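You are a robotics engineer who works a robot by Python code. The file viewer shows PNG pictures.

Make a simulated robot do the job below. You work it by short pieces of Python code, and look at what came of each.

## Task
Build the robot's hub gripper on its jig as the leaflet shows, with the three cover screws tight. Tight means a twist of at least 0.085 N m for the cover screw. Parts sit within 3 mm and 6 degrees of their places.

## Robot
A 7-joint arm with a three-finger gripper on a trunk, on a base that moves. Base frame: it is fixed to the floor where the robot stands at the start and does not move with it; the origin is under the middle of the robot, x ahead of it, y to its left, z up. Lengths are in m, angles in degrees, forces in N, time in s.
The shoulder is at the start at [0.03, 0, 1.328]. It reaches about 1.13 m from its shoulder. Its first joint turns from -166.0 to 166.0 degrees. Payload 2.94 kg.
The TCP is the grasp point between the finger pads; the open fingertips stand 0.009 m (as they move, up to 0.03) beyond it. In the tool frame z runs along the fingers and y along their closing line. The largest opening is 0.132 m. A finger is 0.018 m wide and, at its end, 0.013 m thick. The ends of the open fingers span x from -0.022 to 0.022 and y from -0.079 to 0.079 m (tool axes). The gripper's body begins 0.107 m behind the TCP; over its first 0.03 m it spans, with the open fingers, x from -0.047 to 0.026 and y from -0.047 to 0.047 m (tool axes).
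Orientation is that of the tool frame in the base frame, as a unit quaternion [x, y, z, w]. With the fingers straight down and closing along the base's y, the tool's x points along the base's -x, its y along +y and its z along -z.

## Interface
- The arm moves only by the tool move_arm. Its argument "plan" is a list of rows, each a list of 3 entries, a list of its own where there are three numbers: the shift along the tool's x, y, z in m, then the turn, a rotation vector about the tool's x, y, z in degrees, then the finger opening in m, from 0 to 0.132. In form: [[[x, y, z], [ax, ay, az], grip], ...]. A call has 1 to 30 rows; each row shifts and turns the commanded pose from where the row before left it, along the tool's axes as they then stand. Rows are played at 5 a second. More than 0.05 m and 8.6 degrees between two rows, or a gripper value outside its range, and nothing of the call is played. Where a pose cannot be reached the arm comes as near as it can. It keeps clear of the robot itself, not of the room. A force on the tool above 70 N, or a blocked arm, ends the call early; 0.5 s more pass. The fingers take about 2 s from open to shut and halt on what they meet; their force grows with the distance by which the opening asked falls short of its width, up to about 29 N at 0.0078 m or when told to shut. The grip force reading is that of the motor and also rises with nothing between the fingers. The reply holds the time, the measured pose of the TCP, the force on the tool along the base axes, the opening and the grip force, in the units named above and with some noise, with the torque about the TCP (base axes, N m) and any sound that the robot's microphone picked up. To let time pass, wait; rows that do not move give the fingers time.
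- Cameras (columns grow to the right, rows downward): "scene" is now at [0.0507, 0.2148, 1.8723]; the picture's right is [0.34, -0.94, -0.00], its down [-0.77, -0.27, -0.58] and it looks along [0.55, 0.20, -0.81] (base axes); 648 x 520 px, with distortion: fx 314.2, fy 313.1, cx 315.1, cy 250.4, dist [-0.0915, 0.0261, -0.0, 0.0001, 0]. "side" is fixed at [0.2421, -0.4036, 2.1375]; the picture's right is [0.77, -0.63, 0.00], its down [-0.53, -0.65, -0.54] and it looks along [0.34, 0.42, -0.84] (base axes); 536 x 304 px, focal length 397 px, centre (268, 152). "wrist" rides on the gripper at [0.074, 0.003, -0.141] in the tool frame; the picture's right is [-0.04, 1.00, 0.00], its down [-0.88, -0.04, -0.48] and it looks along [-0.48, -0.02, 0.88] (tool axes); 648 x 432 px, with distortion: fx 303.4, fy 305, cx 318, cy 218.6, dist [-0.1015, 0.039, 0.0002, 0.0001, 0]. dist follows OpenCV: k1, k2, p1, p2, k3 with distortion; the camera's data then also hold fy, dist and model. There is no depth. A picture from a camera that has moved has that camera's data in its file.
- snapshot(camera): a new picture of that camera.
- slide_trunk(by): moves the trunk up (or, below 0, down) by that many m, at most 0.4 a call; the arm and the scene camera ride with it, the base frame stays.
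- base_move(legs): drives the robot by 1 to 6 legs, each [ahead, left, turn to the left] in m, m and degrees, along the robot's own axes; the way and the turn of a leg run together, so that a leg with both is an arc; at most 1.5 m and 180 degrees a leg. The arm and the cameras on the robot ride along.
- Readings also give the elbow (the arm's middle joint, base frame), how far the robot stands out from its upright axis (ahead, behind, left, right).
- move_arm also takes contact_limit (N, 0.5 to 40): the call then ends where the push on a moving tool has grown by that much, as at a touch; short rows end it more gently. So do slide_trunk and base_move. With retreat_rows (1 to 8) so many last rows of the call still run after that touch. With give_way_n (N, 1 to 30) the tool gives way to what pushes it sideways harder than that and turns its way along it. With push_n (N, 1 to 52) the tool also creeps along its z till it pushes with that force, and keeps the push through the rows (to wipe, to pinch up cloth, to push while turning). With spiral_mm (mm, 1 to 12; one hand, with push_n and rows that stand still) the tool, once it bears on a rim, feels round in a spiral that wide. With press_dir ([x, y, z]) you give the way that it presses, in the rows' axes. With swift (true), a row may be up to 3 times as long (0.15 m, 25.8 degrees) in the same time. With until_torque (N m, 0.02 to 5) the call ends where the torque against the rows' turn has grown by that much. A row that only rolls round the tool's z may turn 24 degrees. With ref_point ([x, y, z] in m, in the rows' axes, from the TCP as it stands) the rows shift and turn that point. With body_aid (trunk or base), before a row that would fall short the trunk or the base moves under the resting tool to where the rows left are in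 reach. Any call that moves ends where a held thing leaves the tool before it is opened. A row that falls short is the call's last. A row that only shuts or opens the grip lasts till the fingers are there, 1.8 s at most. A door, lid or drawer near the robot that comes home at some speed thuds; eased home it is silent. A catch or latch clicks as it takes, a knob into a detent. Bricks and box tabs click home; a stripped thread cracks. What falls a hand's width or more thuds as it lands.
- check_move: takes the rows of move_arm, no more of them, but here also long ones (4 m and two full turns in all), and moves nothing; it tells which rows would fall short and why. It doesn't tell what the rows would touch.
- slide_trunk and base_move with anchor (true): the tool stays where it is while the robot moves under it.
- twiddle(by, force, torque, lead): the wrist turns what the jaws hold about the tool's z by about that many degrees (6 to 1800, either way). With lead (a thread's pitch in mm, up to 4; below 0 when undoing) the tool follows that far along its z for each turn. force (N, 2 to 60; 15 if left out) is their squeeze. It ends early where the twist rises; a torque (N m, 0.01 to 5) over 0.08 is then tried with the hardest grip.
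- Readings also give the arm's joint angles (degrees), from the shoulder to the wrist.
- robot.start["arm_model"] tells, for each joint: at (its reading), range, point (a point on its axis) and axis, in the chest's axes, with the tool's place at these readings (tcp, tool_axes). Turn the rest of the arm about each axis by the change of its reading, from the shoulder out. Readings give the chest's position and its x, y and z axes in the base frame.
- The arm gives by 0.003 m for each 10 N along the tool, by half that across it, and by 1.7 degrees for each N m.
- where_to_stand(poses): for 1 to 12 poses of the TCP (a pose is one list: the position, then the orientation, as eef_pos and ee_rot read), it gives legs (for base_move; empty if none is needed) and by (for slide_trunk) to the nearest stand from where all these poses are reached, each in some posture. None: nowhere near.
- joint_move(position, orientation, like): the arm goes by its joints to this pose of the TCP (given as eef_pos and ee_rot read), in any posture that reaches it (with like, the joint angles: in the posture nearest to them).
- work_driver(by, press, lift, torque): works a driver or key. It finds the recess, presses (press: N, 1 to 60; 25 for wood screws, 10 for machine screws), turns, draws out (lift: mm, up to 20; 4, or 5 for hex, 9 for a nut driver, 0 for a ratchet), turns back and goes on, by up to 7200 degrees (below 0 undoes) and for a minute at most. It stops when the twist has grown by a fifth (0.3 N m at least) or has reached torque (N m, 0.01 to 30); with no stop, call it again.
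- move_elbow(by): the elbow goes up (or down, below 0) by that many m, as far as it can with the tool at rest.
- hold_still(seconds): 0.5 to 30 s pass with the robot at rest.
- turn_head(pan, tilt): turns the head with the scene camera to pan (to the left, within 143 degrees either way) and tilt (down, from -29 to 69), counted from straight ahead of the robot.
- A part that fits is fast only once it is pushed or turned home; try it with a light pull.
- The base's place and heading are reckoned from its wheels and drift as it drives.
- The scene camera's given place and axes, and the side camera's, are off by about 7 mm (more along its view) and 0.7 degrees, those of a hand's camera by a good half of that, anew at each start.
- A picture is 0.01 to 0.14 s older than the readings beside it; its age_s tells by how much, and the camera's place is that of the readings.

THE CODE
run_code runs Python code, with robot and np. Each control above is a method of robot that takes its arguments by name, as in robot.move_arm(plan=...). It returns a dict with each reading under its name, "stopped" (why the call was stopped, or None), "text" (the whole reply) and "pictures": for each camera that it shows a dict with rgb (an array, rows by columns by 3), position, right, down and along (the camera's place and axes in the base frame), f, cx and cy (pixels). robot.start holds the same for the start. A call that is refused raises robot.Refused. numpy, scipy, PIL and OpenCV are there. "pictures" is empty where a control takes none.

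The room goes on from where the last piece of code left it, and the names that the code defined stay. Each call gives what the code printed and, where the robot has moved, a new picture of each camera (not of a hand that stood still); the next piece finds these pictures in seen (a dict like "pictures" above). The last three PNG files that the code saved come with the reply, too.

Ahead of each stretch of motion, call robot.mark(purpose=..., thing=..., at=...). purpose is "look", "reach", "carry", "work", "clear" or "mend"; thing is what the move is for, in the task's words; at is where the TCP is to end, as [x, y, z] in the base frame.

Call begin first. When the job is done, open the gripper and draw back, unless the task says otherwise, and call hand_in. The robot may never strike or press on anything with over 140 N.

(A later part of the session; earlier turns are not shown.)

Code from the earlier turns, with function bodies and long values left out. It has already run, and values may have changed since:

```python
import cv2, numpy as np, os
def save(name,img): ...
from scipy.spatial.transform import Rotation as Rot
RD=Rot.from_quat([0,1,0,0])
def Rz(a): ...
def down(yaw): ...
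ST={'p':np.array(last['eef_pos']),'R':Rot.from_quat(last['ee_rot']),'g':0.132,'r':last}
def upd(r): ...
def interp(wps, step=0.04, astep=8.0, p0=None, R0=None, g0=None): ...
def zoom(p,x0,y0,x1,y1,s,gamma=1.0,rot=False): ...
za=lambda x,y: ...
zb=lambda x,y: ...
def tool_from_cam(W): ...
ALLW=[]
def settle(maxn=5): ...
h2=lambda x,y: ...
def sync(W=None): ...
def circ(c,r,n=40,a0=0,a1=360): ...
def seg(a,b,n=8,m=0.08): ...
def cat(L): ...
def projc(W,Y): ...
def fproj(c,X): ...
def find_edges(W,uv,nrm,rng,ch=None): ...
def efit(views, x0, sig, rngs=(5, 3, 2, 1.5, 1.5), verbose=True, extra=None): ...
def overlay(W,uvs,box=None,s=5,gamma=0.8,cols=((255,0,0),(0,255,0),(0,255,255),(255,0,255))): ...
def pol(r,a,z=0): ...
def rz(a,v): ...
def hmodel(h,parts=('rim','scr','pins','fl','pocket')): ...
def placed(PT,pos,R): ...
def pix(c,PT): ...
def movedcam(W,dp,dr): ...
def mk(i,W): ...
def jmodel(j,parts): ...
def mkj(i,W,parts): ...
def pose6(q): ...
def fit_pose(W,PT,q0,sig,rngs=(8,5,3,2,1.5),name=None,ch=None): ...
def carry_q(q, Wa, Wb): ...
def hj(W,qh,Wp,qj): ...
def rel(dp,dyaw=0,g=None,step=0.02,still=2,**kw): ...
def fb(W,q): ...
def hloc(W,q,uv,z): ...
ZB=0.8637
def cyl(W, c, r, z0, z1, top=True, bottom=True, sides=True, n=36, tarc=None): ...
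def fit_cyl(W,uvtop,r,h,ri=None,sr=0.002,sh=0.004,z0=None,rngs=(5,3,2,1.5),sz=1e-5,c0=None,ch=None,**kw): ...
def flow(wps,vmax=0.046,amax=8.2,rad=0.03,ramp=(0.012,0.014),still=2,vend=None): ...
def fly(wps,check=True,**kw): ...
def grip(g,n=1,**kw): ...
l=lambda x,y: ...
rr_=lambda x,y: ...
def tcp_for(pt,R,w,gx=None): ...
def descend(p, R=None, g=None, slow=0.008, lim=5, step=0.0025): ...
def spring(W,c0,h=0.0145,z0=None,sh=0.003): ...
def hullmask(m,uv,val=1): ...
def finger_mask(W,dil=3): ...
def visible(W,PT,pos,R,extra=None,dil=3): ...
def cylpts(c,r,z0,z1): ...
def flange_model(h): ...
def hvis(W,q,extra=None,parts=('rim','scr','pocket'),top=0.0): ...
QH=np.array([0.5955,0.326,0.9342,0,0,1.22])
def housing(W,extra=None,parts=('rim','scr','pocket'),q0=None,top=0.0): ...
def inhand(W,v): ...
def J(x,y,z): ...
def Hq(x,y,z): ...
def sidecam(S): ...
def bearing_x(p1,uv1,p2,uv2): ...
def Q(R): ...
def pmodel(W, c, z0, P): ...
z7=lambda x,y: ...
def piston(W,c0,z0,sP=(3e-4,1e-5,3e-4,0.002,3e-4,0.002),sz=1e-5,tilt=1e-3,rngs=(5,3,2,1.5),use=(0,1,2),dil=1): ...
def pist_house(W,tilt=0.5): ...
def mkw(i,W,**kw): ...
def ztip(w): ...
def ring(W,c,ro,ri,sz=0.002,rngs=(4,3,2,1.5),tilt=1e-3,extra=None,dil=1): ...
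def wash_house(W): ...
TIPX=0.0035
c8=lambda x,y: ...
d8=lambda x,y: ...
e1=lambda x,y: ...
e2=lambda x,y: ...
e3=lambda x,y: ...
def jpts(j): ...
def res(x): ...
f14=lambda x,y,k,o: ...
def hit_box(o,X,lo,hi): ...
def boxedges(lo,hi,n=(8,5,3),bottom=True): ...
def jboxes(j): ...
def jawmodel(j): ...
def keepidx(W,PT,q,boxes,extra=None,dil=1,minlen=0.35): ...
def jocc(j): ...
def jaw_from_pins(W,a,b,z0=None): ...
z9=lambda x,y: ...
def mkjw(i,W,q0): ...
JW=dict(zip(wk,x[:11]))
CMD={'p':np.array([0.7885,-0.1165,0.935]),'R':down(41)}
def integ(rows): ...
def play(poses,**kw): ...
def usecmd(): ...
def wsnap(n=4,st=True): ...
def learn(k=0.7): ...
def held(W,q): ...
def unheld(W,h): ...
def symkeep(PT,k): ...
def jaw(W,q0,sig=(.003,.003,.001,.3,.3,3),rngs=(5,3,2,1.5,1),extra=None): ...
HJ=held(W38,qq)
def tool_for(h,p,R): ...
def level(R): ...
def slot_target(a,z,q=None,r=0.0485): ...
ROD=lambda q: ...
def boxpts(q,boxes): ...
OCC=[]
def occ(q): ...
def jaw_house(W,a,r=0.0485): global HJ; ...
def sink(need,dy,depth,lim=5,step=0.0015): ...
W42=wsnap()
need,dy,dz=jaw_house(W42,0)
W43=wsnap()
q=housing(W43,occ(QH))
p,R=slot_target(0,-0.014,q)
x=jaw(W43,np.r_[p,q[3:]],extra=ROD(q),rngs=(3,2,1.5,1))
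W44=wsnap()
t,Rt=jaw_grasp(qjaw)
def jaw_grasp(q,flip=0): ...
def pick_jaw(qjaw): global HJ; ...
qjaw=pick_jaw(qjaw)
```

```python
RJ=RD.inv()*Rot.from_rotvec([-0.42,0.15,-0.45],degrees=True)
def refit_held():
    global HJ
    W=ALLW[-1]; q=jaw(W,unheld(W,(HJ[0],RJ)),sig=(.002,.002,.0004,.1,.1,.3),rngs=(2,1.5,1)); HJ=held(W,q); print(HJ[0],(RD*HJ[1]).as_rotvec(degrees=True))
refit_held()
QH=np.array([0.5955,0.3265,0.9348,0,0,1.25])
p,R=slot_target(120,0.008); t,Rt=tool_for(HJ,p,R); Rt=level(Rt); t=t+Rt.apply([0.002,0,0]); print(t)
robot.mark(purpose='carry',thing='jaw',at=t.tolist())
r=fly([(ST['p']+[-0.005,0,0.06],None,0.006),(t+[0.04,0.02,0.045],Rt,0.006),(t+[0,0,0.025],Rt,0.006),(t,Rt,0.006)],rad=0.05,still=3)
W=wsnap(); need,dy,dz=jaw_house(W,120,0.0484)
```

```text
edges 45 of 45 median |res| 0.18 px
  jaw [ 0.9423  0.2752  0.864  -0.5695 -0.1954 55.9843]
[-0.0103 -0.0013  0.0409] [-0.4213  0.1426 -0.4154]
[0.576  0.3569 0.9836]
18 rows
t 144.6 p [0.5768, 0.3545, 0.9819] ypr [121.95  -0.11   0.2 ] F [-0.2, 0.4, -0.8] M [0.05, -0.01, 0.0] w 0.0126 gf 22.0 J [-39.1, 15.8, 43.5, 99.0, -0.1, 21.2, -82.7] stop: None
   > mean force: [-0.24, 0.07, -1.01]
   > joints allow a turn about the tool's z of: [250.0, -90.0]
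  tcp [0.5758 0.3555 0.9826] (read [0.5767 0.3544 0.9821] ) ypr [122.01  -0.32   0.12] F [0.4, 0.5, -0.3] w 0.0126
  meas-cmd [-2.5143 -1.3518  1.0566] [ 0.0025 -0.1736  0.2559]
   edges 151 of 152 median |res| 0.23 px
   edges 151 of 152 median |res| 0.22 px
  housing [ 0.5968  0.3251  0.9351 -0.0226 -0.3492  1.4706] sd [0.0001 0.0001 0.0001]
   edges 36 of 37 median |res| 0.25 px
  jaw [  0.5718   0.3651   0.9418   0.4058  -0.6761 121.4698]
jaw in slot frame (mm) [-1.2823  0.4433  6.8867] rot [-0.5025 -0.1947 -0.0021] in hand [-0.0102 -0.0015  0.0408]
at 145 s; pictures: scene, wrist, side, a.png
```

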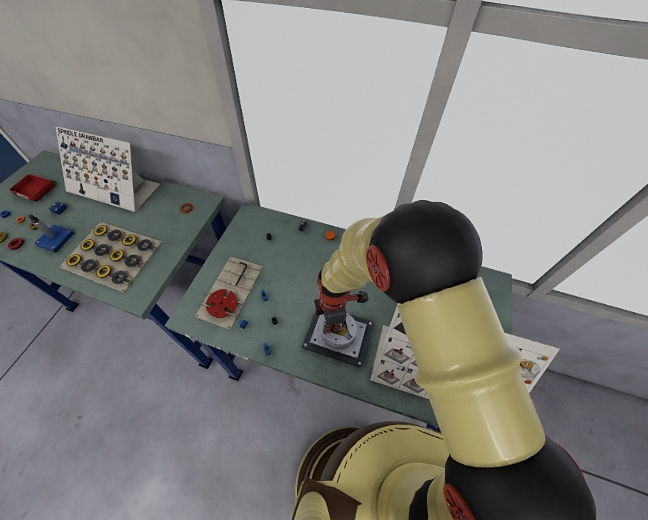

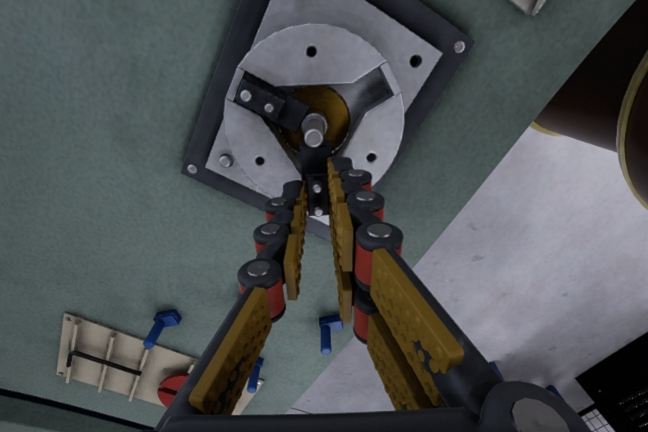

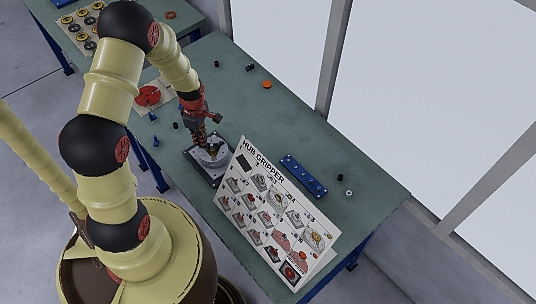

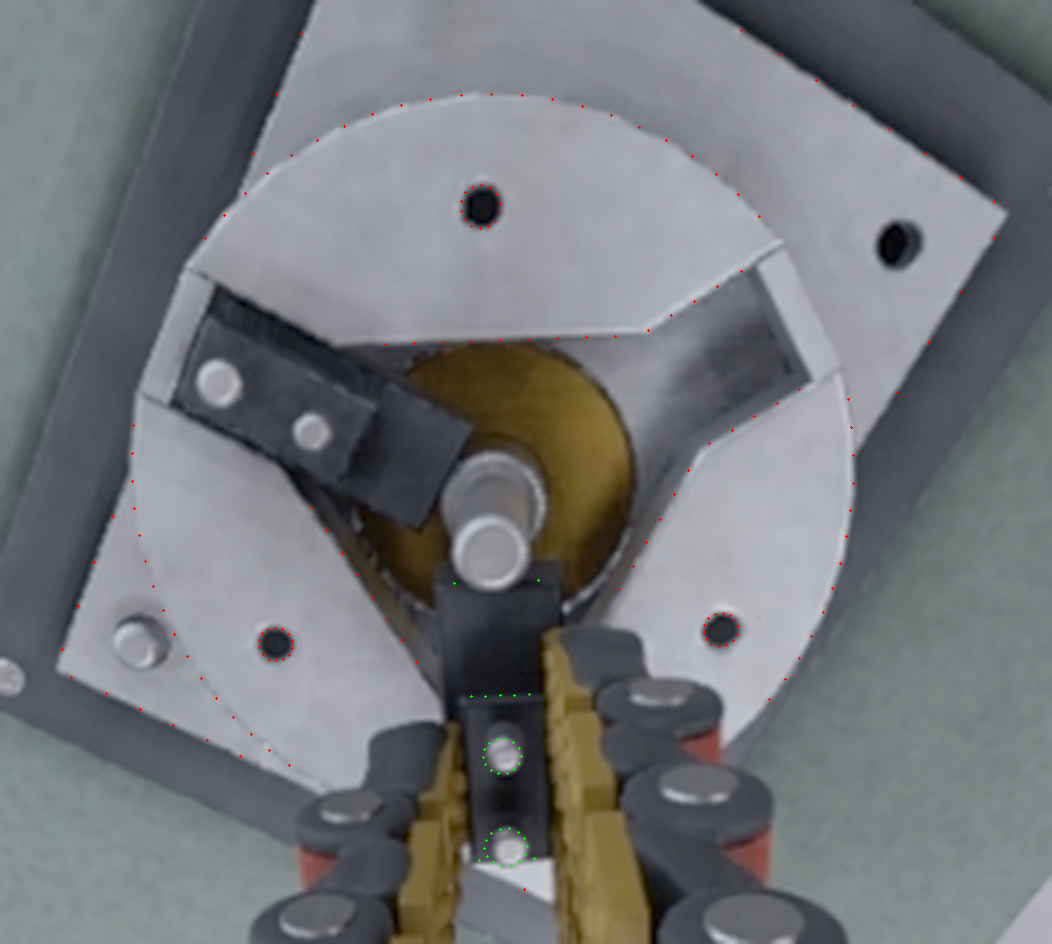

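```python
def jaw_house(W,a,r=0.0485):
    q0=unheld(W,HJ); q=housing(W,boxpts(q0,jocc(JW))+occ(QH))
    x=jaw(W,q0,sig=(.002,.002,.0004,.12,.12,.3),rngs=(2.5,1.5,1),extra=ROD(q)); p,R=slot_target(a,0,q,r); pj,Rj=pose6(x)
    d=R.inv().apply(pj-p); dr=(R.inv()*Rj).as_rotvec(degrees=True); print('jaw in slot frame (mm)',d*1000,'rot',dr,'in hand',held(W,x)[0])
    save('a.png',overlay(W,[housing.uv,jaw.uv],gamma=0.6)); jaw_house.d=d
    Rc=Rz(-dr[2]); need=-R.apply([d[0],d[1],0]); piv=pj
    need=need+(Rc.apply(W['tp']-piv)-(W['tp']-piv)); return need,-dr[2],d[2]
def seat_jaw(a,need,dy,dz):
    r=rel(need*0.85+[0,0,-(dz-0.002)],dy,step=0.004,still=3)
    W=wsnap(); need,dy,dz=jaw_house(W,a,0.0484)
    for i in range(2):
        if np.abs(jaw_house.d[:2]).max()<0.0007: break
        r=rel(need+[0,0,max(-0.001,0.001-dz)],dy,still=3); W=wsnap(); need,dy,dz=jaw_house(W,a,0.0484)
    r=sink(need*0.9,dy,dz+0.0165); W=wsnap(); return jaw_house(W,a)
need,dy,dz=jaw_house(W,120,0.0484)
need,dy,dz=seat_jaw(120,need,dy,dz)
```

```text
edges 151 of 152 median |res| 0.23 px
   edges 151 of 152 median |res| 0.22 px
  housing [ 0.5968  0.3251  0.9351 -0.0226 -0.3492  1.4706] sd [0.0001 0.0001 0.0001]
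   edges 36 of 37 median |res| 0.26 px
  jaw [  0.5719   0.365    0.9418   0.2366  -0.749  121.5433]
jaw in slot frame (mm) [-1.3729  0.4658  6.8828] rot [-0.4763 -0.0121  0.0719] in hand [-0.0101 -0.0015  0.0408]
t 146.2 p [0.5774, 0.357, 0.9779] ypr [121.95  -0.11   0.2 ] F [0.0, -0.3, -1.6] M [0.0, -0.01, 0.0] w 0.0126 gf 22.0 J [-39.2, 16.3, 43.7, 98.7, -0.1, 20.8, -82.6] stop: None
   > mean force: [0.02, -0.14, -0.94]
   > joints allow a turn about the tool's z of: [250.0, -90.0]
  tcp [0.5762 0.3564 0.978 ] (read [0.5775 0.3571 0.9779] ) ypr [121.91  -0.26   0.04] F [0.0, -1.4, -0.3] w 0.0126
  meas-cmd [-1.7623 -1.6017  1.281 ] [-0.0845 -0.1121  0.2298]
   edges 153 of 153 median |res| 0.20 px
   edges 153 of 154 median |res| 0.20 px
  housing [ 0.598   0.325   0.9353 -0.0666 -0.2813  1.3902] sd [0.0001 0.     0.0001]
   edges 36 of 37 median |res| 0.29 px
  jaw [  0.5723   0.3659   0.9371   0.1502  -0.687  121.4543]
jaw in slot frame (mm) [-0.1272  0.6773  1.9373] rot [-0.4592  0.0265  0.0633] in hand [-0.0102 -0.0015  0.0409]
t 150.3 p [0.5772, 0.3581, 0.961] ypr [121.43  -0.06   0.1 ] F [-0.3, 0.2, -1.3] M [0.05, 0.03, 0.01] w 0.0126 gf 21.9 J [-39.2, 18.2, 44.3, 97.5, 0.1, 19.5, -82.3] stop: stopped in row 14: the force on the tool changed by as much as was asked; the commanded pose now lies on the row's line, as far along as the tool got
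   > joints allow a turn about the tool's z of: [250.0, -90.0]
   > stopped in row 14: the force on the tool changed by as much as was asked; the commanded pose now lies on the row's line, as far along as the tool got
  tcp [0.5772 0.3569 0.9616] (read [0.5772 0.3581 0.961 ] ) ypr [121.46  -0.18   0.08] F [-1.7, 1.2, -1.0] w 0.0126
  meas-cmd [-1.1738 -1.5341  0.5908] [-0.036  -0.0281 -0.1566]
   edges 147 of 147 median |res| 0.20 px
   edges 145 of 145 median |res| 0.21 px
  housing [ 0.5979  0.3248  0.9353 -0.0392 -0.2997  1.4203] sd [0.     0.     0.0001]
   edges 34 of 35 median |res| 0.29 px
  jaw [  0.5733   0.3665   0.9207   0.1912  -0.6044 120.9853]
jaw in slot frame (mm) [ -0.1246  -0.6551 -14.3794] rot [-0.38   -0.0392 -0.4357] in hand [-0.0102 -0.0015  0.0408]
at 151 s; pictures: scene, wrist, side, a.png
```

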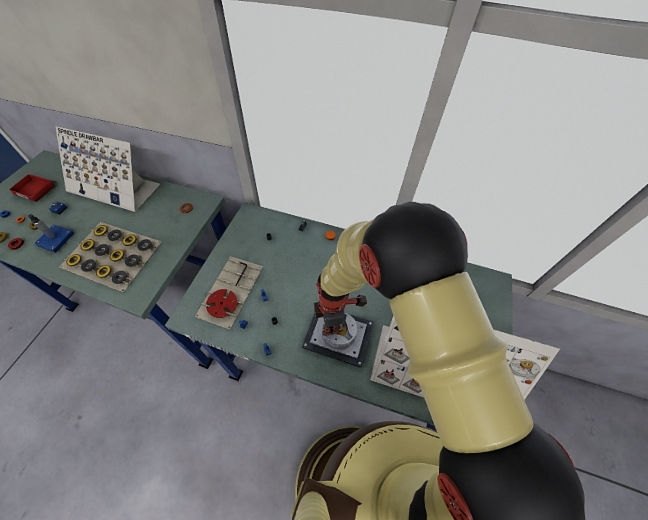

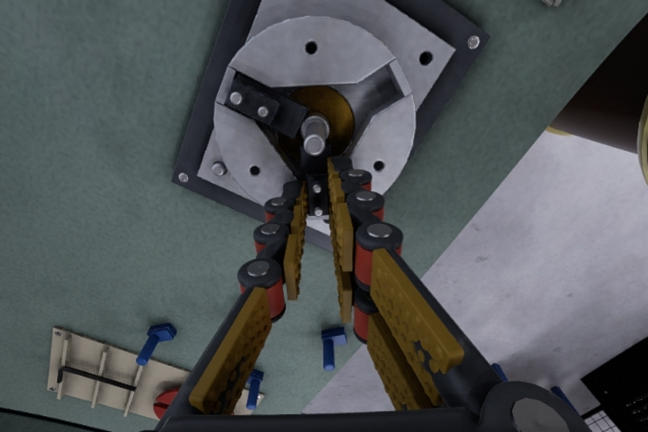

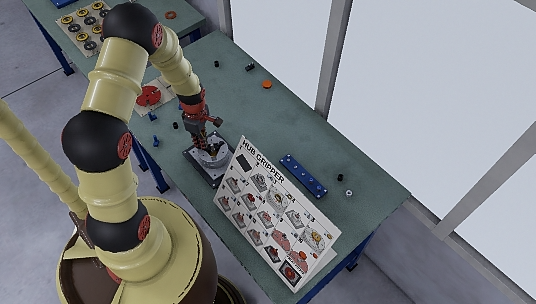

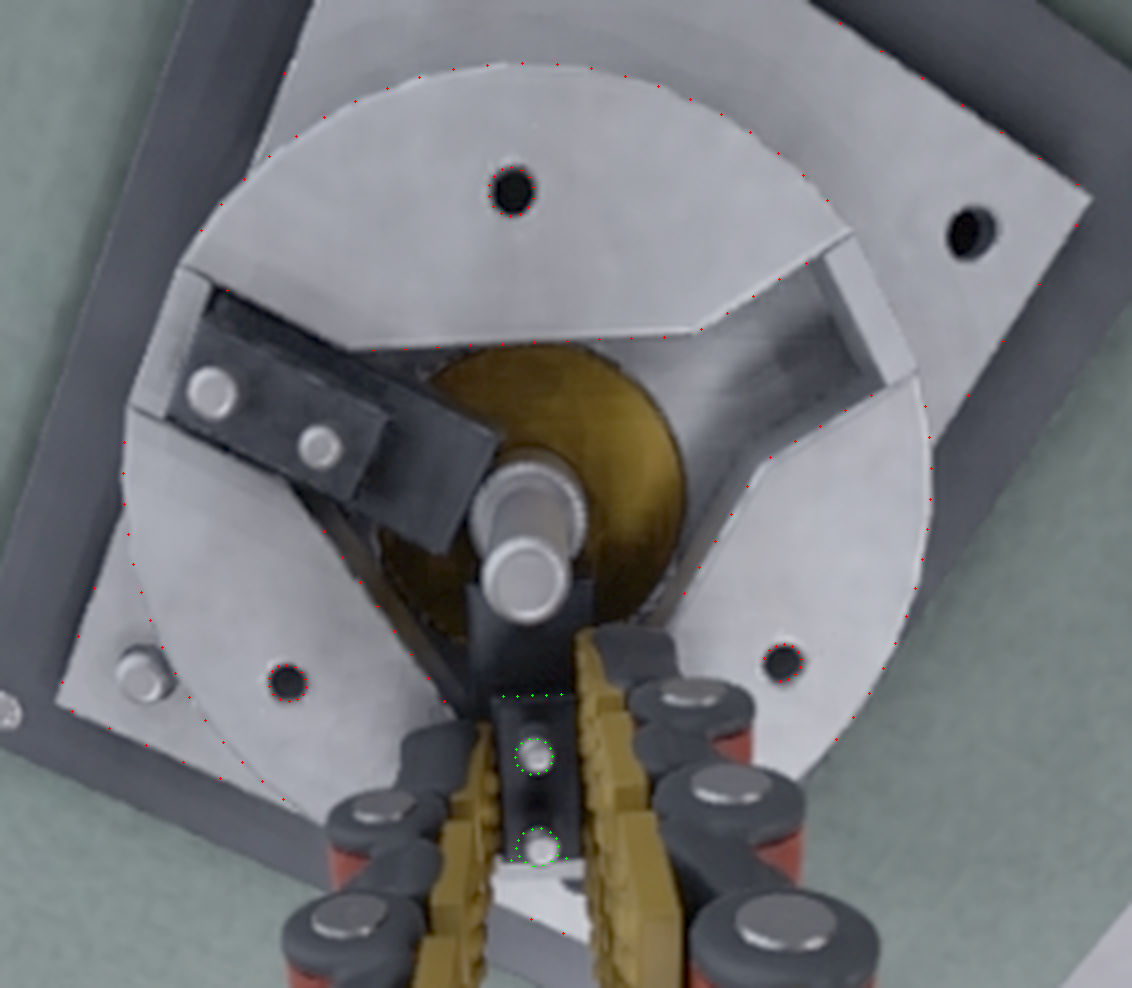

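```python
robot.mark(purpose='clear',thing='jaw',at=(ST['p']+[0,0,0.04]).tolist())
r=grip(0.028); W=wsnap(); q=housing(W,occ(QH)); p,R=slot_target(120,-0.0145,q); x=jaw(W,np.r_[p,q[3:5],q[5]+120],extra=ROD(q),rngs=(3,2,1.5,1)); print('jaw 2 in slot',R.inv().apply(x[:3]-p)*1000+[0,0,-14.5],x[3:]-q[3:])
OCC.append((120,jocc(JW),0.0485,-0.0145))
robot.mark(purpose='reach',thing='jaw',at=[0.995,0.608,0.935])
r=fly([(ST['p']+[0,0,0.05],None,0.028),([0.80,0.33,1.0],down(10),0.028)],rad=0.04,still=0)
r=upd(robot.base_move(legs=[[0,0.287,0]])); print(r['robot x, y, heading'],r['stopped']); CMD['p']=CMD['p']+[0,0.287,0]
W50=wsnap()
save('a.png',zoom(W50,0,0,648,432,2,0.8))
```

```text
t 151.8 p [0.577, 0.358, 0.9606] ypr [121.43  -0.06   0.1 ] F [0.4, 0.4, 0.1] M [0.02, 0.04, -0.01] w 0.0282 gf 0.1 J [-39.2, 18.3, 44.4, 97.4, 0.1, 19.5, -82.3] stop: None
   > mean force: [0.01, 0.74, -0.5]
   > joints allow a turn about the tool's z of: [250.0, -90.0]
  tcp [0.5773 0.3566 0.9613] (read [0.5773 0.3577 0.9609] ) ypr [121.46  -0.12   0.03] F [0.5, -1.1, -0.5] w 0.0282
  meas-cmd [-1.1191 -1.8756  0.2626] [-0.094   0.0314 -0.157 ]
   edges 143 of 143 median |res| 0.22 px
   edges 144 of 144 median |res| 0.21 px
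  housing [ 0.5979  0.3248  0.9353 -0.0759 -0.4156  1.4618] sd [0.     0.     0.0001]
   edges 60 of 63 median |res| 0.35 px
  jaw [  0.5725   0.3664   0.9195  -0.0746  -0.2671 120.7569]
jaw 2 in slot [  0.312    0.0736 -15.5621] [  0.0013   0.1485 119.2951]
19 rows
t 157.6 p [0.8013, 0.3319, 1.0014] ypr [10.44 -0.12 -0.1 ] F [-0.1, -0.2, 0.2] M [-0.03, -0.01, -0.03] w 0.0282 gf 0.1 J [-24.8, 34.3, 31.7, 74.3, -0.1, 39.3, 14.6] stop: None
   > joints allow a turn about the tool's z of: [150.0, -180.0]
[0.1783, 0.3403, -0.1] None
  tcp [0.8011 0.6173 1.0004] (read [0.8007 0.6161 1.0008] ) ypr [10.33 -0.02 -0.11] F [-0.1, -0.1, 0.3] w 0.0282
  meas-cmd [-0.0604 -2.077   0.5943] [-0.2009  0.0143  0.1765]
at 161 s; pictures: scene, wrist, side, a.png
```

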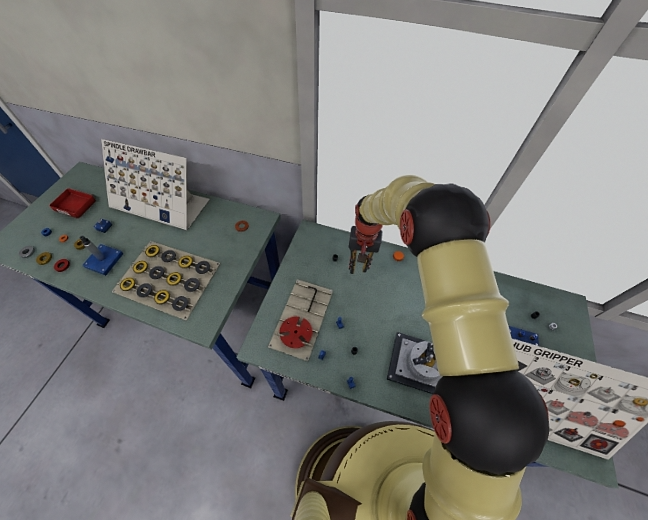

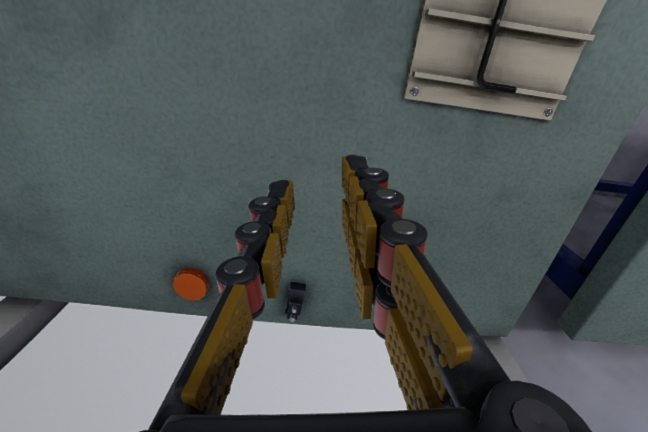

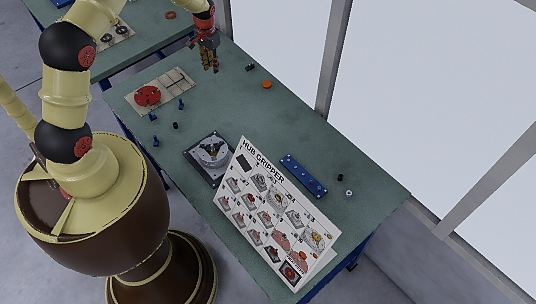

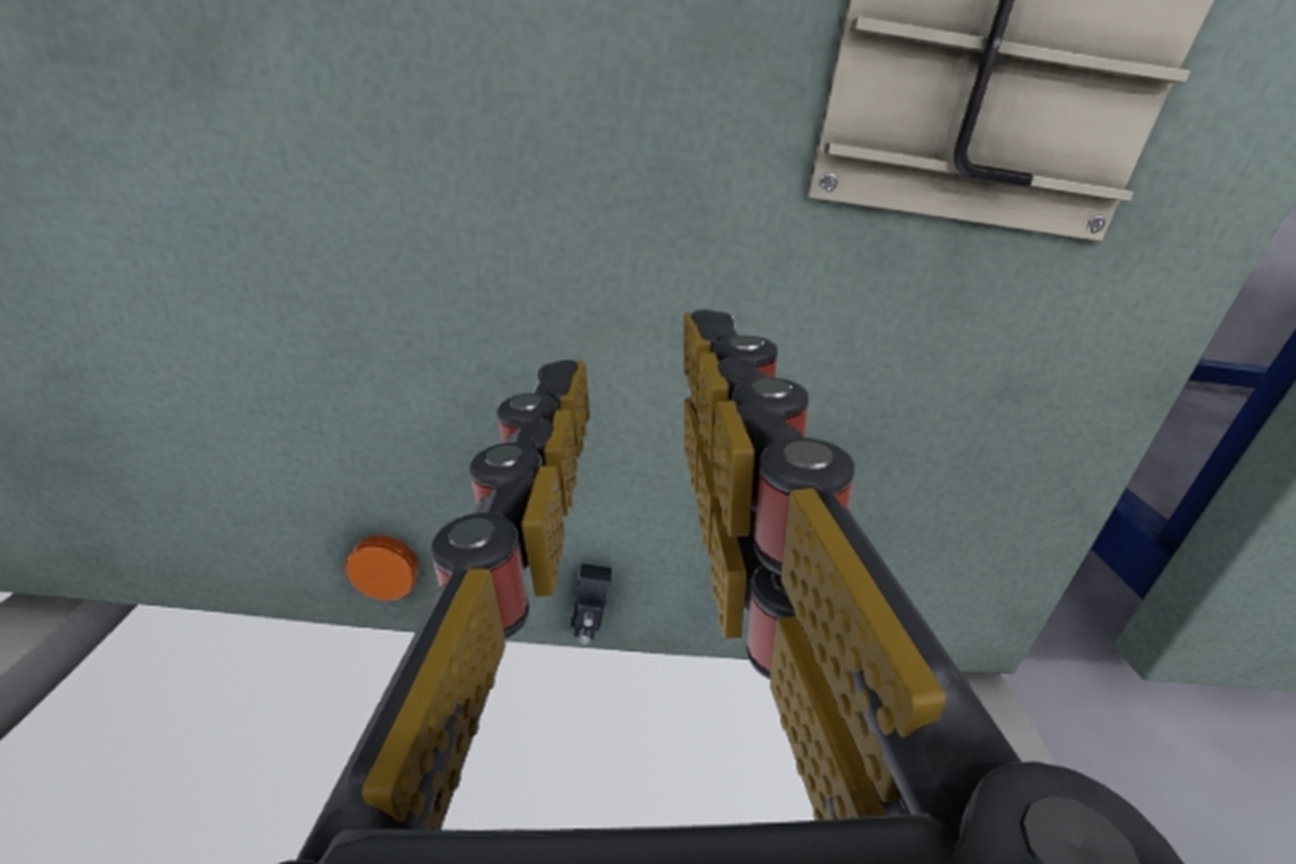

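```python
qjaw=jaw_from_pins(W50,h2(587,622),h2(585,639)); qjaw=jaw(W50,qjaw,rngs=(2,1.5,1)); t,Rt=jaw_grasp(qjaw); print(t)
robot.mark(purpose='reach',thing='jaw',at=(t+[0,0,0.026]).tolist())
r=fly([(t+[-0.02,0,0.06],Rt,0.028),(t+[0,0,0.028],Rt,0.028)],rad=0.04)
W=wsnap(); qjaw=jaw(W,qjaw,rngs=(8,6,4,3,2,1.5,1)); t,Rt=jaw_grasp(qjaw); print('off',t-ST['p'],(Rt*ST['R'].inv()).as_rotvec(degrees=True))
save('a.png',overlay(W,jaw.uv,(260,120,380,240),9,0.5))
```

```text
edges 83 of 83 median |res| 0.19 px
  jaw [ 1.0032  0.6129  0.8638  0.04    0.0225 -2.7643]
[0.9935 0.6141 0.9036]
11 rows
t 163.5 p [0.9924, 0.6157, 0.932] ypr [-2.75 -0.11 -0.23] F [-0.1, -0.9, 0.4] M [0.01, 0.03, 0.01] w 0.0282 gf 0.0 J [-19.1, 72.4, 12.1, 35.2, -0.1, 60.0, 21.9] stop: None
   > mean force: [-0.27, -0.07, 0.28]
   > joints allow a turn about the tool's z of: [150.0, -190.0]
  tcp [0.993  0.6145 0.9324] (read [0.9923 0.6157 0.9319] ) ypr [-2.82  0.07 -0.01] F [0.7, -0.4, -0.7] w 0.0282
  meas-cmd [-0.592  -1.326   1.3916] [-0.2132  0.086   0.1177]
   edges 75 of 76 median |res| 0.16 px
  jaw [ 1.0021  0.6128  0.8646  0.0261  0.0132 -4.0526]
off [-0.0005 -0.0003 -0.0281] [ 0.0117 -0.0717 -1.2295]
at 164 s; pictures: scene, wrist, side, a.png
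```

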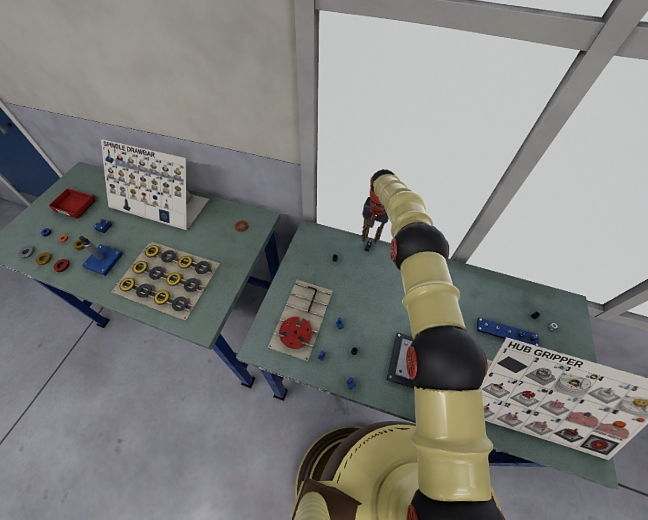

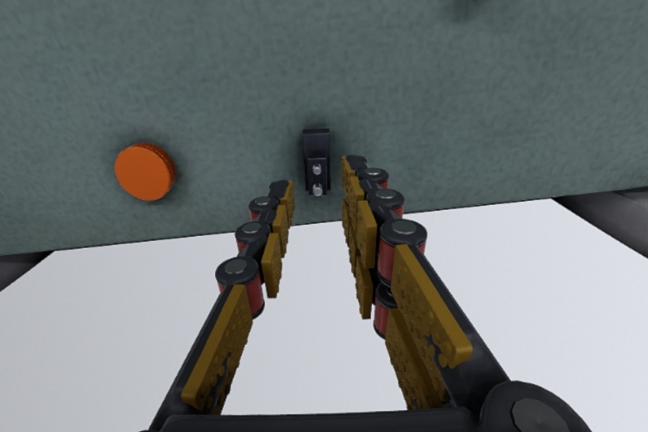

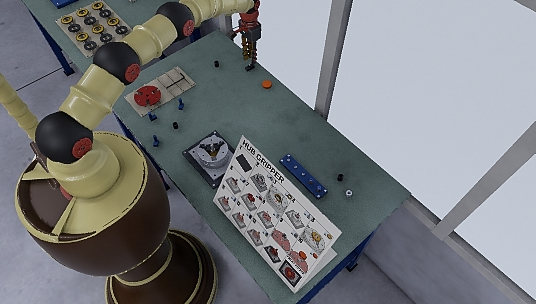

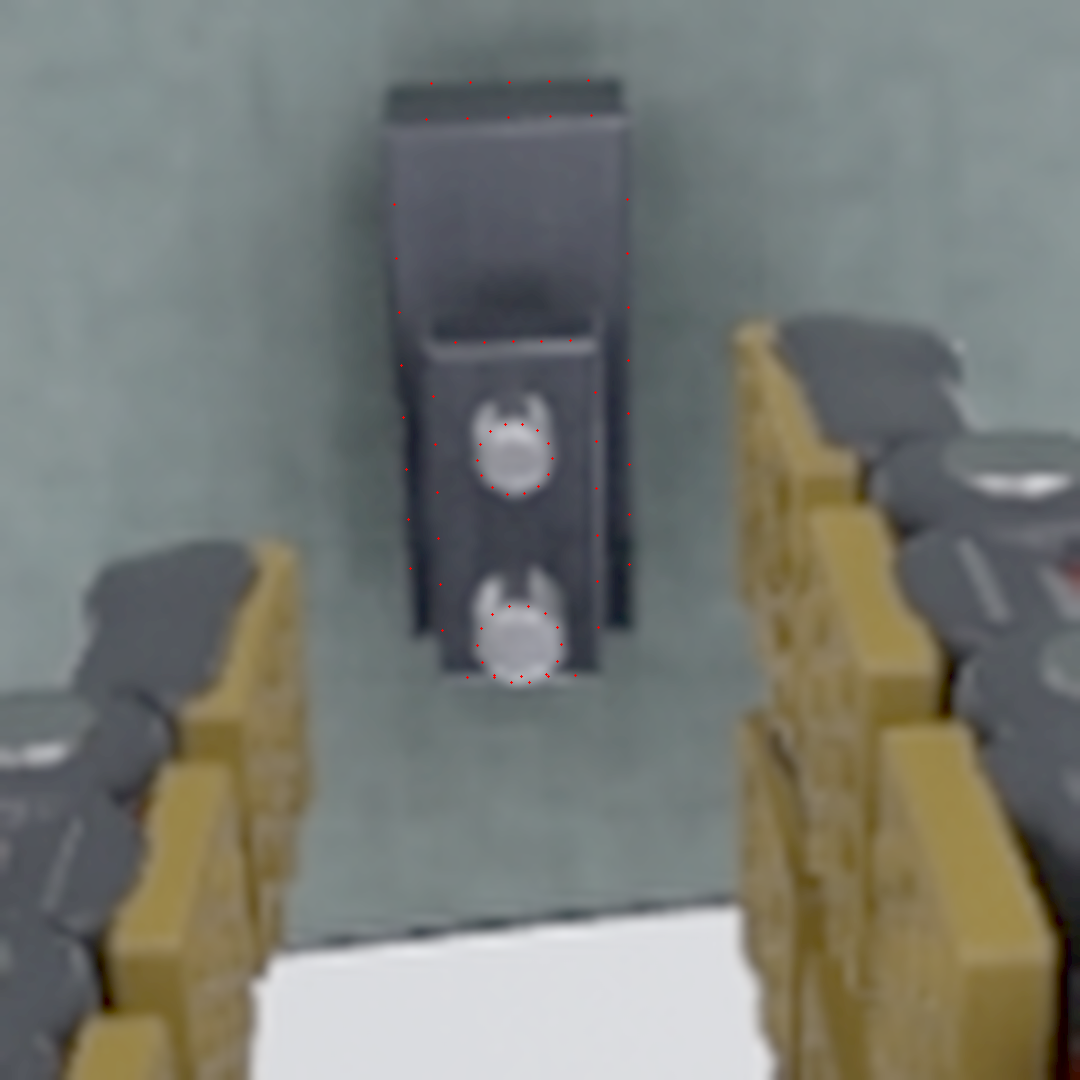

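```python
WCAP=W
qjaw=pick_jaw(qjaw); refit_held()
```

```text
t 166.2 p [0.9918, 0.6134, 0.9051] ypr [-3.78  0.01 -0.23] F [-0.1, 0.7, -0.1] M [0.0, -0.02, 0.01] w 0.0282 gf 0.0 J [-19.0, 75.3, 11.8, 33.6, -0.1, 59.0, 22.9] stop: None
   > mean force: [-0.21, 0.19, 0.08]
   > joints allow a turn about the tool's z of: [150.0, -190.0]
  tcp [0.9917 0.6139 0.9047] (read [0.9919 0.6135 0.9051] ) ypr [-3.75  0.05 -0.09] F [1.1, -0.4, 0.6] w 0.0282
  meas-cmd [-1.4044 -1.736   1.2176] [-0.3052  0.1321  0.4223]
   edges 73 of 73 median |res| 0.23 px
  jaw [ 1.0018  0.6133  0.8643  0.1255 -0.0447 -4.4078]
off [ 0.0005  0.0009 -0.0006]
t 168.5 p [0.992, 0.6136, 0.9049] ypr [-4.81 -0.12  0.22] F [-0.3, 0.5, 1.7] M [0.02, 0.03, -0.02] w 0.0124 gf 21.8 J [-18.9, 74.9, 12.1, 33.9, 0.4, 58.4, 23.5] stop: None
   > mean force: [-0.29, 0.18, 0.49]
   > joints allow a turn about the tool's z of: [140.0, -190.0]
  tcp [0.9917 0.6132 0.9047] (read [0.992  0.6137 0.9049] ) ypr [-4.75 -0.11  0.23] F [-0.8, -0.8, 1.9] w 0.0124
  meas-cmd [-1.932  -3.3521  1.8582] [-0.076   0.0215  0.0763]
   edges 41 of 41 median |res| 0.14 px
  jaw [ 1.0018  0.6117  0.8643  0.1194 -0.1043 -4.792 ]
[-0.0101 -0.0008  0.0404] [-0.1097 -0.002  -0.0382]
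   edges 45 of 45 median |res| 0.17 px
  jaw [ 1.0017  0.6115  0.8643 -0.1784  0.0657 -5.1365]
[-0.0101 -0.001   0.0405] [-0.421   0.1413 -0.3828]
at 169 s; pictures: scene, wrist, side, a.png, b.png
```

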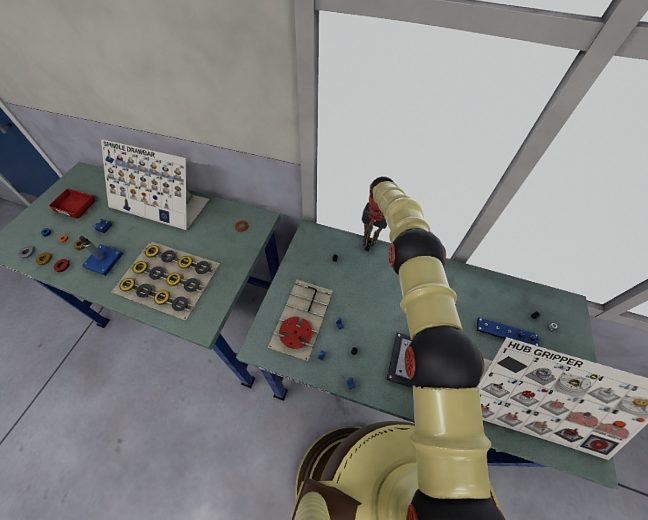

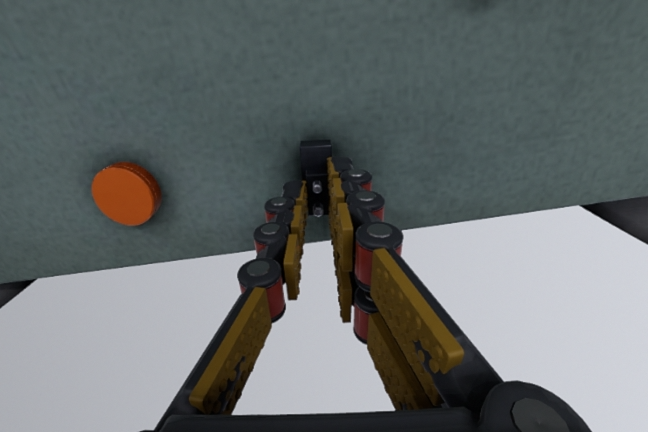

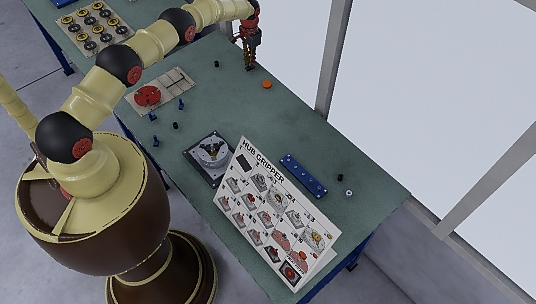

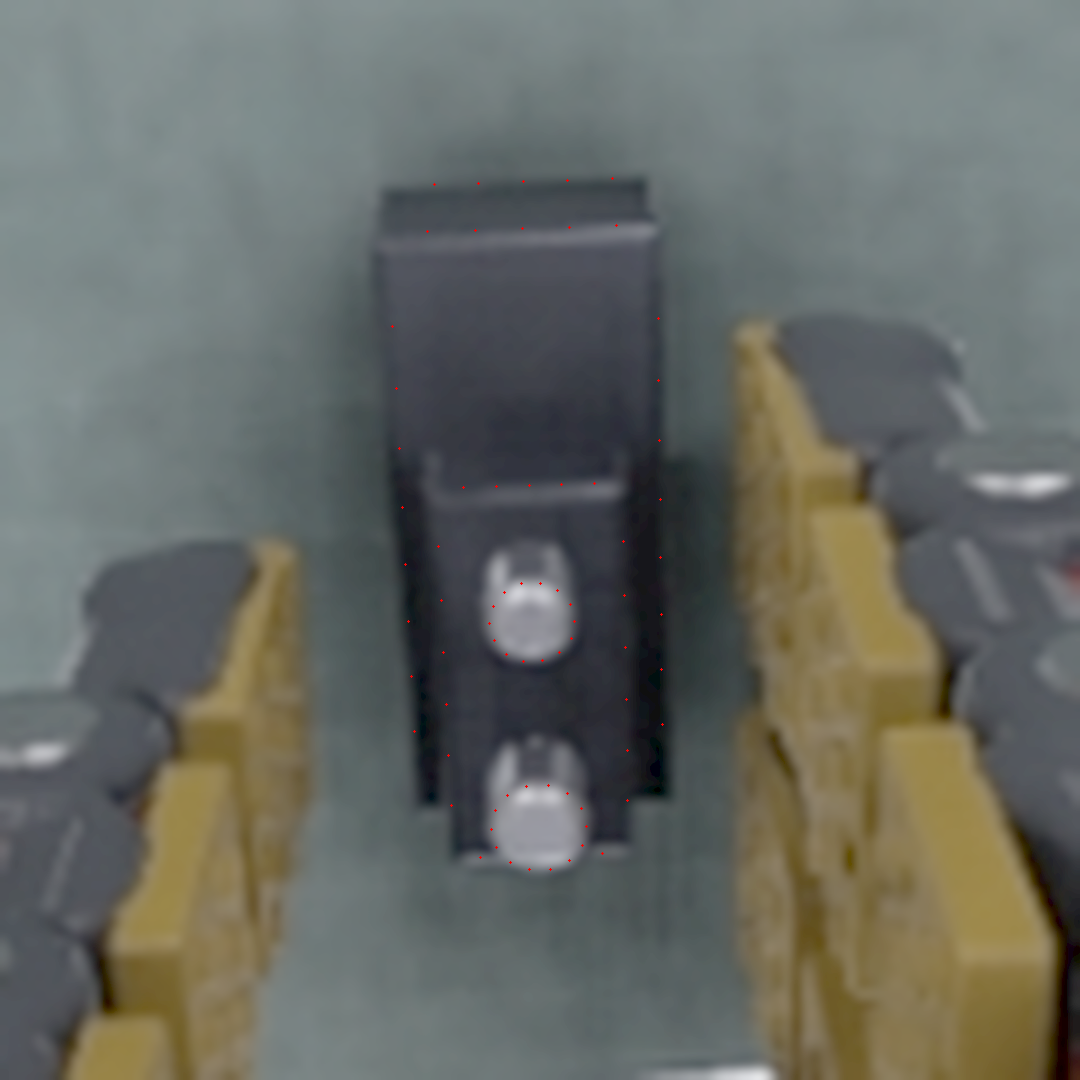

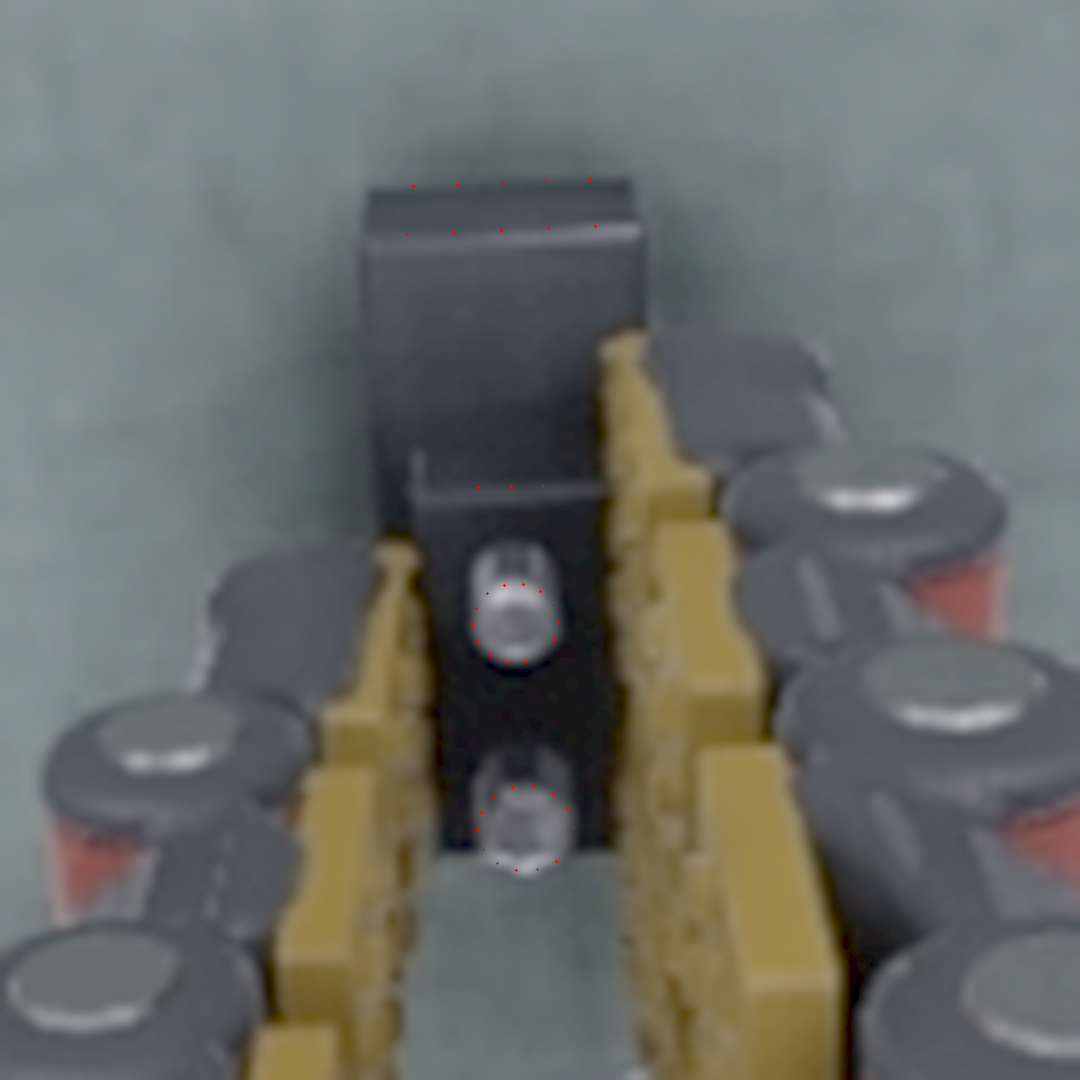

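```python
p,R=slot_target(240,0.010,r=0.052); t,Rt=tool_for(HJ,p,R); Rt=level(Rt); t=t+Rt.apply([0.002,0,0]); print(t)
robot.mark(purpose='carry',thing='jaw',at=t.tolist())
r=fly([(ST['p']+[-0.01,0,0.08],None,0.006),(t+[0.06,0.04,0.05],Rt,0.006),(t+[0,0,0.045],Rt,0.006),(t,Rt,0.006)],rad=0.04,still=3)
W=wsnap(); need,dy,dz=jaw_house(W,240,0.0484)
```

```text
[0.5769 0.2913 0.9853]
26 rows
t 175.0 p [0.5771, 0.291, 0.986] ypr [-118.25    0.16    0.04] F [0.2, -0.6, -0.7] M [-0.05, 0.02, 0.0] w 0.0124 gf 22.3 J [8.3, 5.7, 48.9, 111.6, 0.5, 13.7, 109.4] stop: None
   > mean force: [-0.01, -0.12, -0.76]
   > joints allow a turn about the tool's z of: [60.0, -280.0]
  tcp [0.5774 0.2901 0.9847] (read [0.577  0.2911 0.9861] ) ypr [-118.19    0.05    0.09] F [0.1, 0.9, -0.3] w 0.0124
  meas-cmd [-1.0327 -5.0345  1.9169] [0.0166 0.0717 0.2591]
   edges 145 of 145 median |res| 0.29 px
   edges 149 of 149 median |res| 0.25 px
  housing [0.5956 0.3307 0.9344 0.1886 0.2455 1.5155] sd [0.0001 0.0001 0.0001]
   edges 44 of 45 median |res| 0.31 px
  jaw [   0.5718    0.2816    0.9438    0.3708    0.3794 -118.5418]
jaw in slot frame (mm) [6.0892 2.4911 9.4665] rot [-0.2047  0.0962 -0.0571] in hand [-0.0102 -0.0008  0.0409]
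at 176 s; pictures: scene, wrist, side, a.png
```

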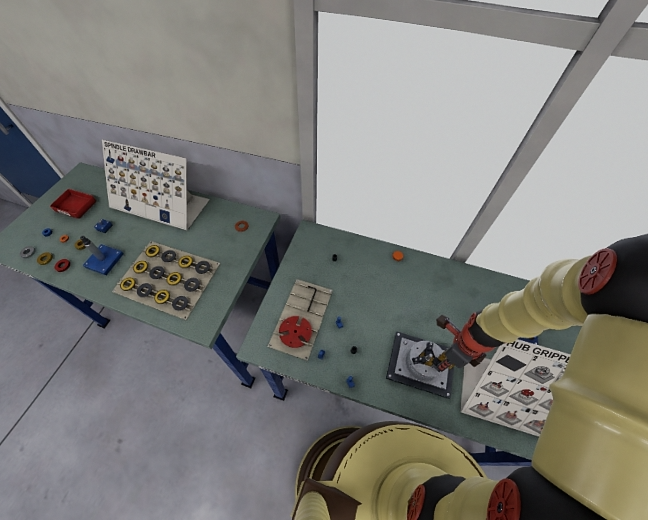

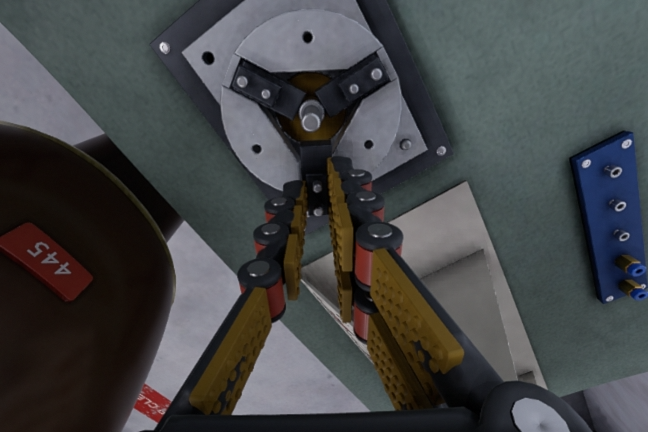

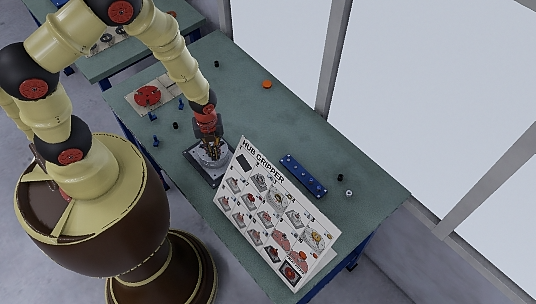

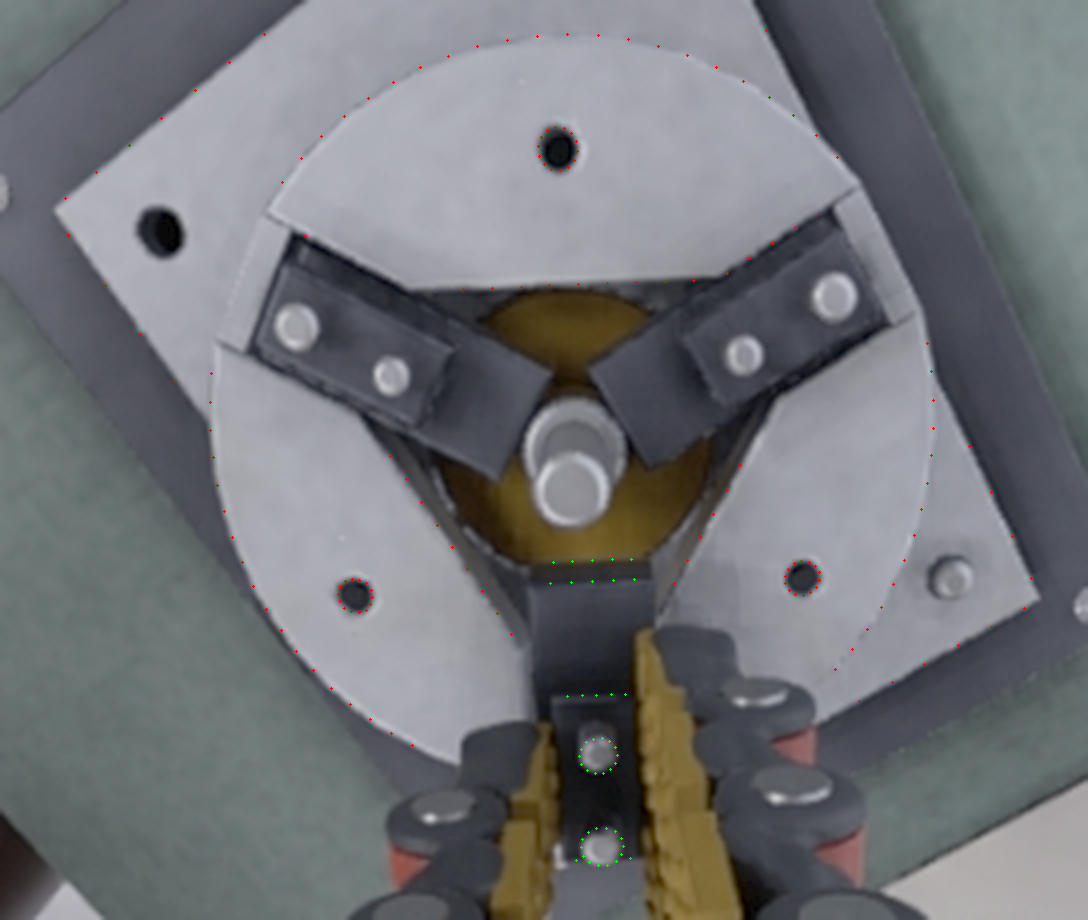

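```python
QH=np.array([0.5947,0.329,0.9348,0,0,1.45])
need,dy,dz=seat_jaw(240,need/0.85*0.95,dy,dz)
```

```text
t 176.8 p [0.5788, 0.2963, 0.9762] ypr [-118.25    0.12    0.2 ] F [-0.1, 0.6, -1.1] M [-0.03, -0.01, -0.01] w 0.0124 gf 22.5 J [7.3, 6.6, 49.5, 111.0, 0.6, 12.8, 110.3] stop: None
   > mean force: [0.29, 0.2, -1.01]
   > joints allow a turn about the tool's z of: [60.0, -280.0]
  tcp [0.5795 0.2973 0.9773] (read [0.579  0.2964 0.9762] ) ypr [-118.11   -0.07    0.18] F [0.0, -0.4, -1.1] w 0.0124
  meas-cmd [ 0.4455 -3.9826  1.888 ] [ 0.1045 -0.0507  0.2797]
   edges 140 of 140 median |res| 0.27 px
   edges 141 of 141 median |res| 0.29 px
  housing [0.5967 0.3312 0.9349 0.3651 0.0666 1.5131] sd [0.0001 0.0001 0.0001]
   edges 35 of 37 median |res| 0.21 px
  jaw [   0.5741    0.2891    0.9367    0.4891    0.2408 -118.5039]
jaw in slot frame (mm) [-0.6197  0.2796  2.0195] rot [-0.2123  0.0259 -0.0174] in hand [-0.0099 -0.0009  0.0406]
t 180.8 p [0.5789, 0.298, 0.9626] ypr [-118.25    0.16    0.04] F [-0.3, 0.4, -0.9] M [-0.04, 0.02, 0.0] w 0.0124 gf 21.7 J [7.3, 8.4, 50.5, 109.9, 0.6, 11.1, 110.3] stop: stopped in row 14: the force on the tool changed by as much as was asked; the commanded pose now lies on the row's line, as far along as the tool got
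   > joints allow a turn about the tool's z of: [60.0, -280.0]
   > stopped in row 14: the force on the tool changed by as much as was asked; the commanded pose now lies on the row's line, as far along as the tool got
  tcp [0.5786 0.2967 0.9617] (read [0.579  0.2984 0.9625] ) ypr [-118.17   -0.14    0.02] F [0.9, -2.0, 0.2] w 0.0124
  meas-cmd [ 0.0559 -4.2361 -0.9066] [-0.0561 -0.1201  0.2016]
   edges 137 of 137 median |res| 0.25 px
   edges 136 of 136 median |res| 0.25 px
  housing [0.5963 0.3303 0.9345 0.2823 0.0619 1.4007] sd [0.0001 0.     0.0001]
   edges 34 of 35 median |res| 0.27 px
  jaw [   0.5734    0.2883    0.9211    0.3296    0.1694 -118.4922]
jaw in slot frame (mm) [ -0.6216  -0.0477 -13.1776] rot [-0.117  -0.0099  0.1068] in hand [-0.0099 -0.0008  0.0406]
at 182 s; pictures: scene, wrist, side, a.png
```

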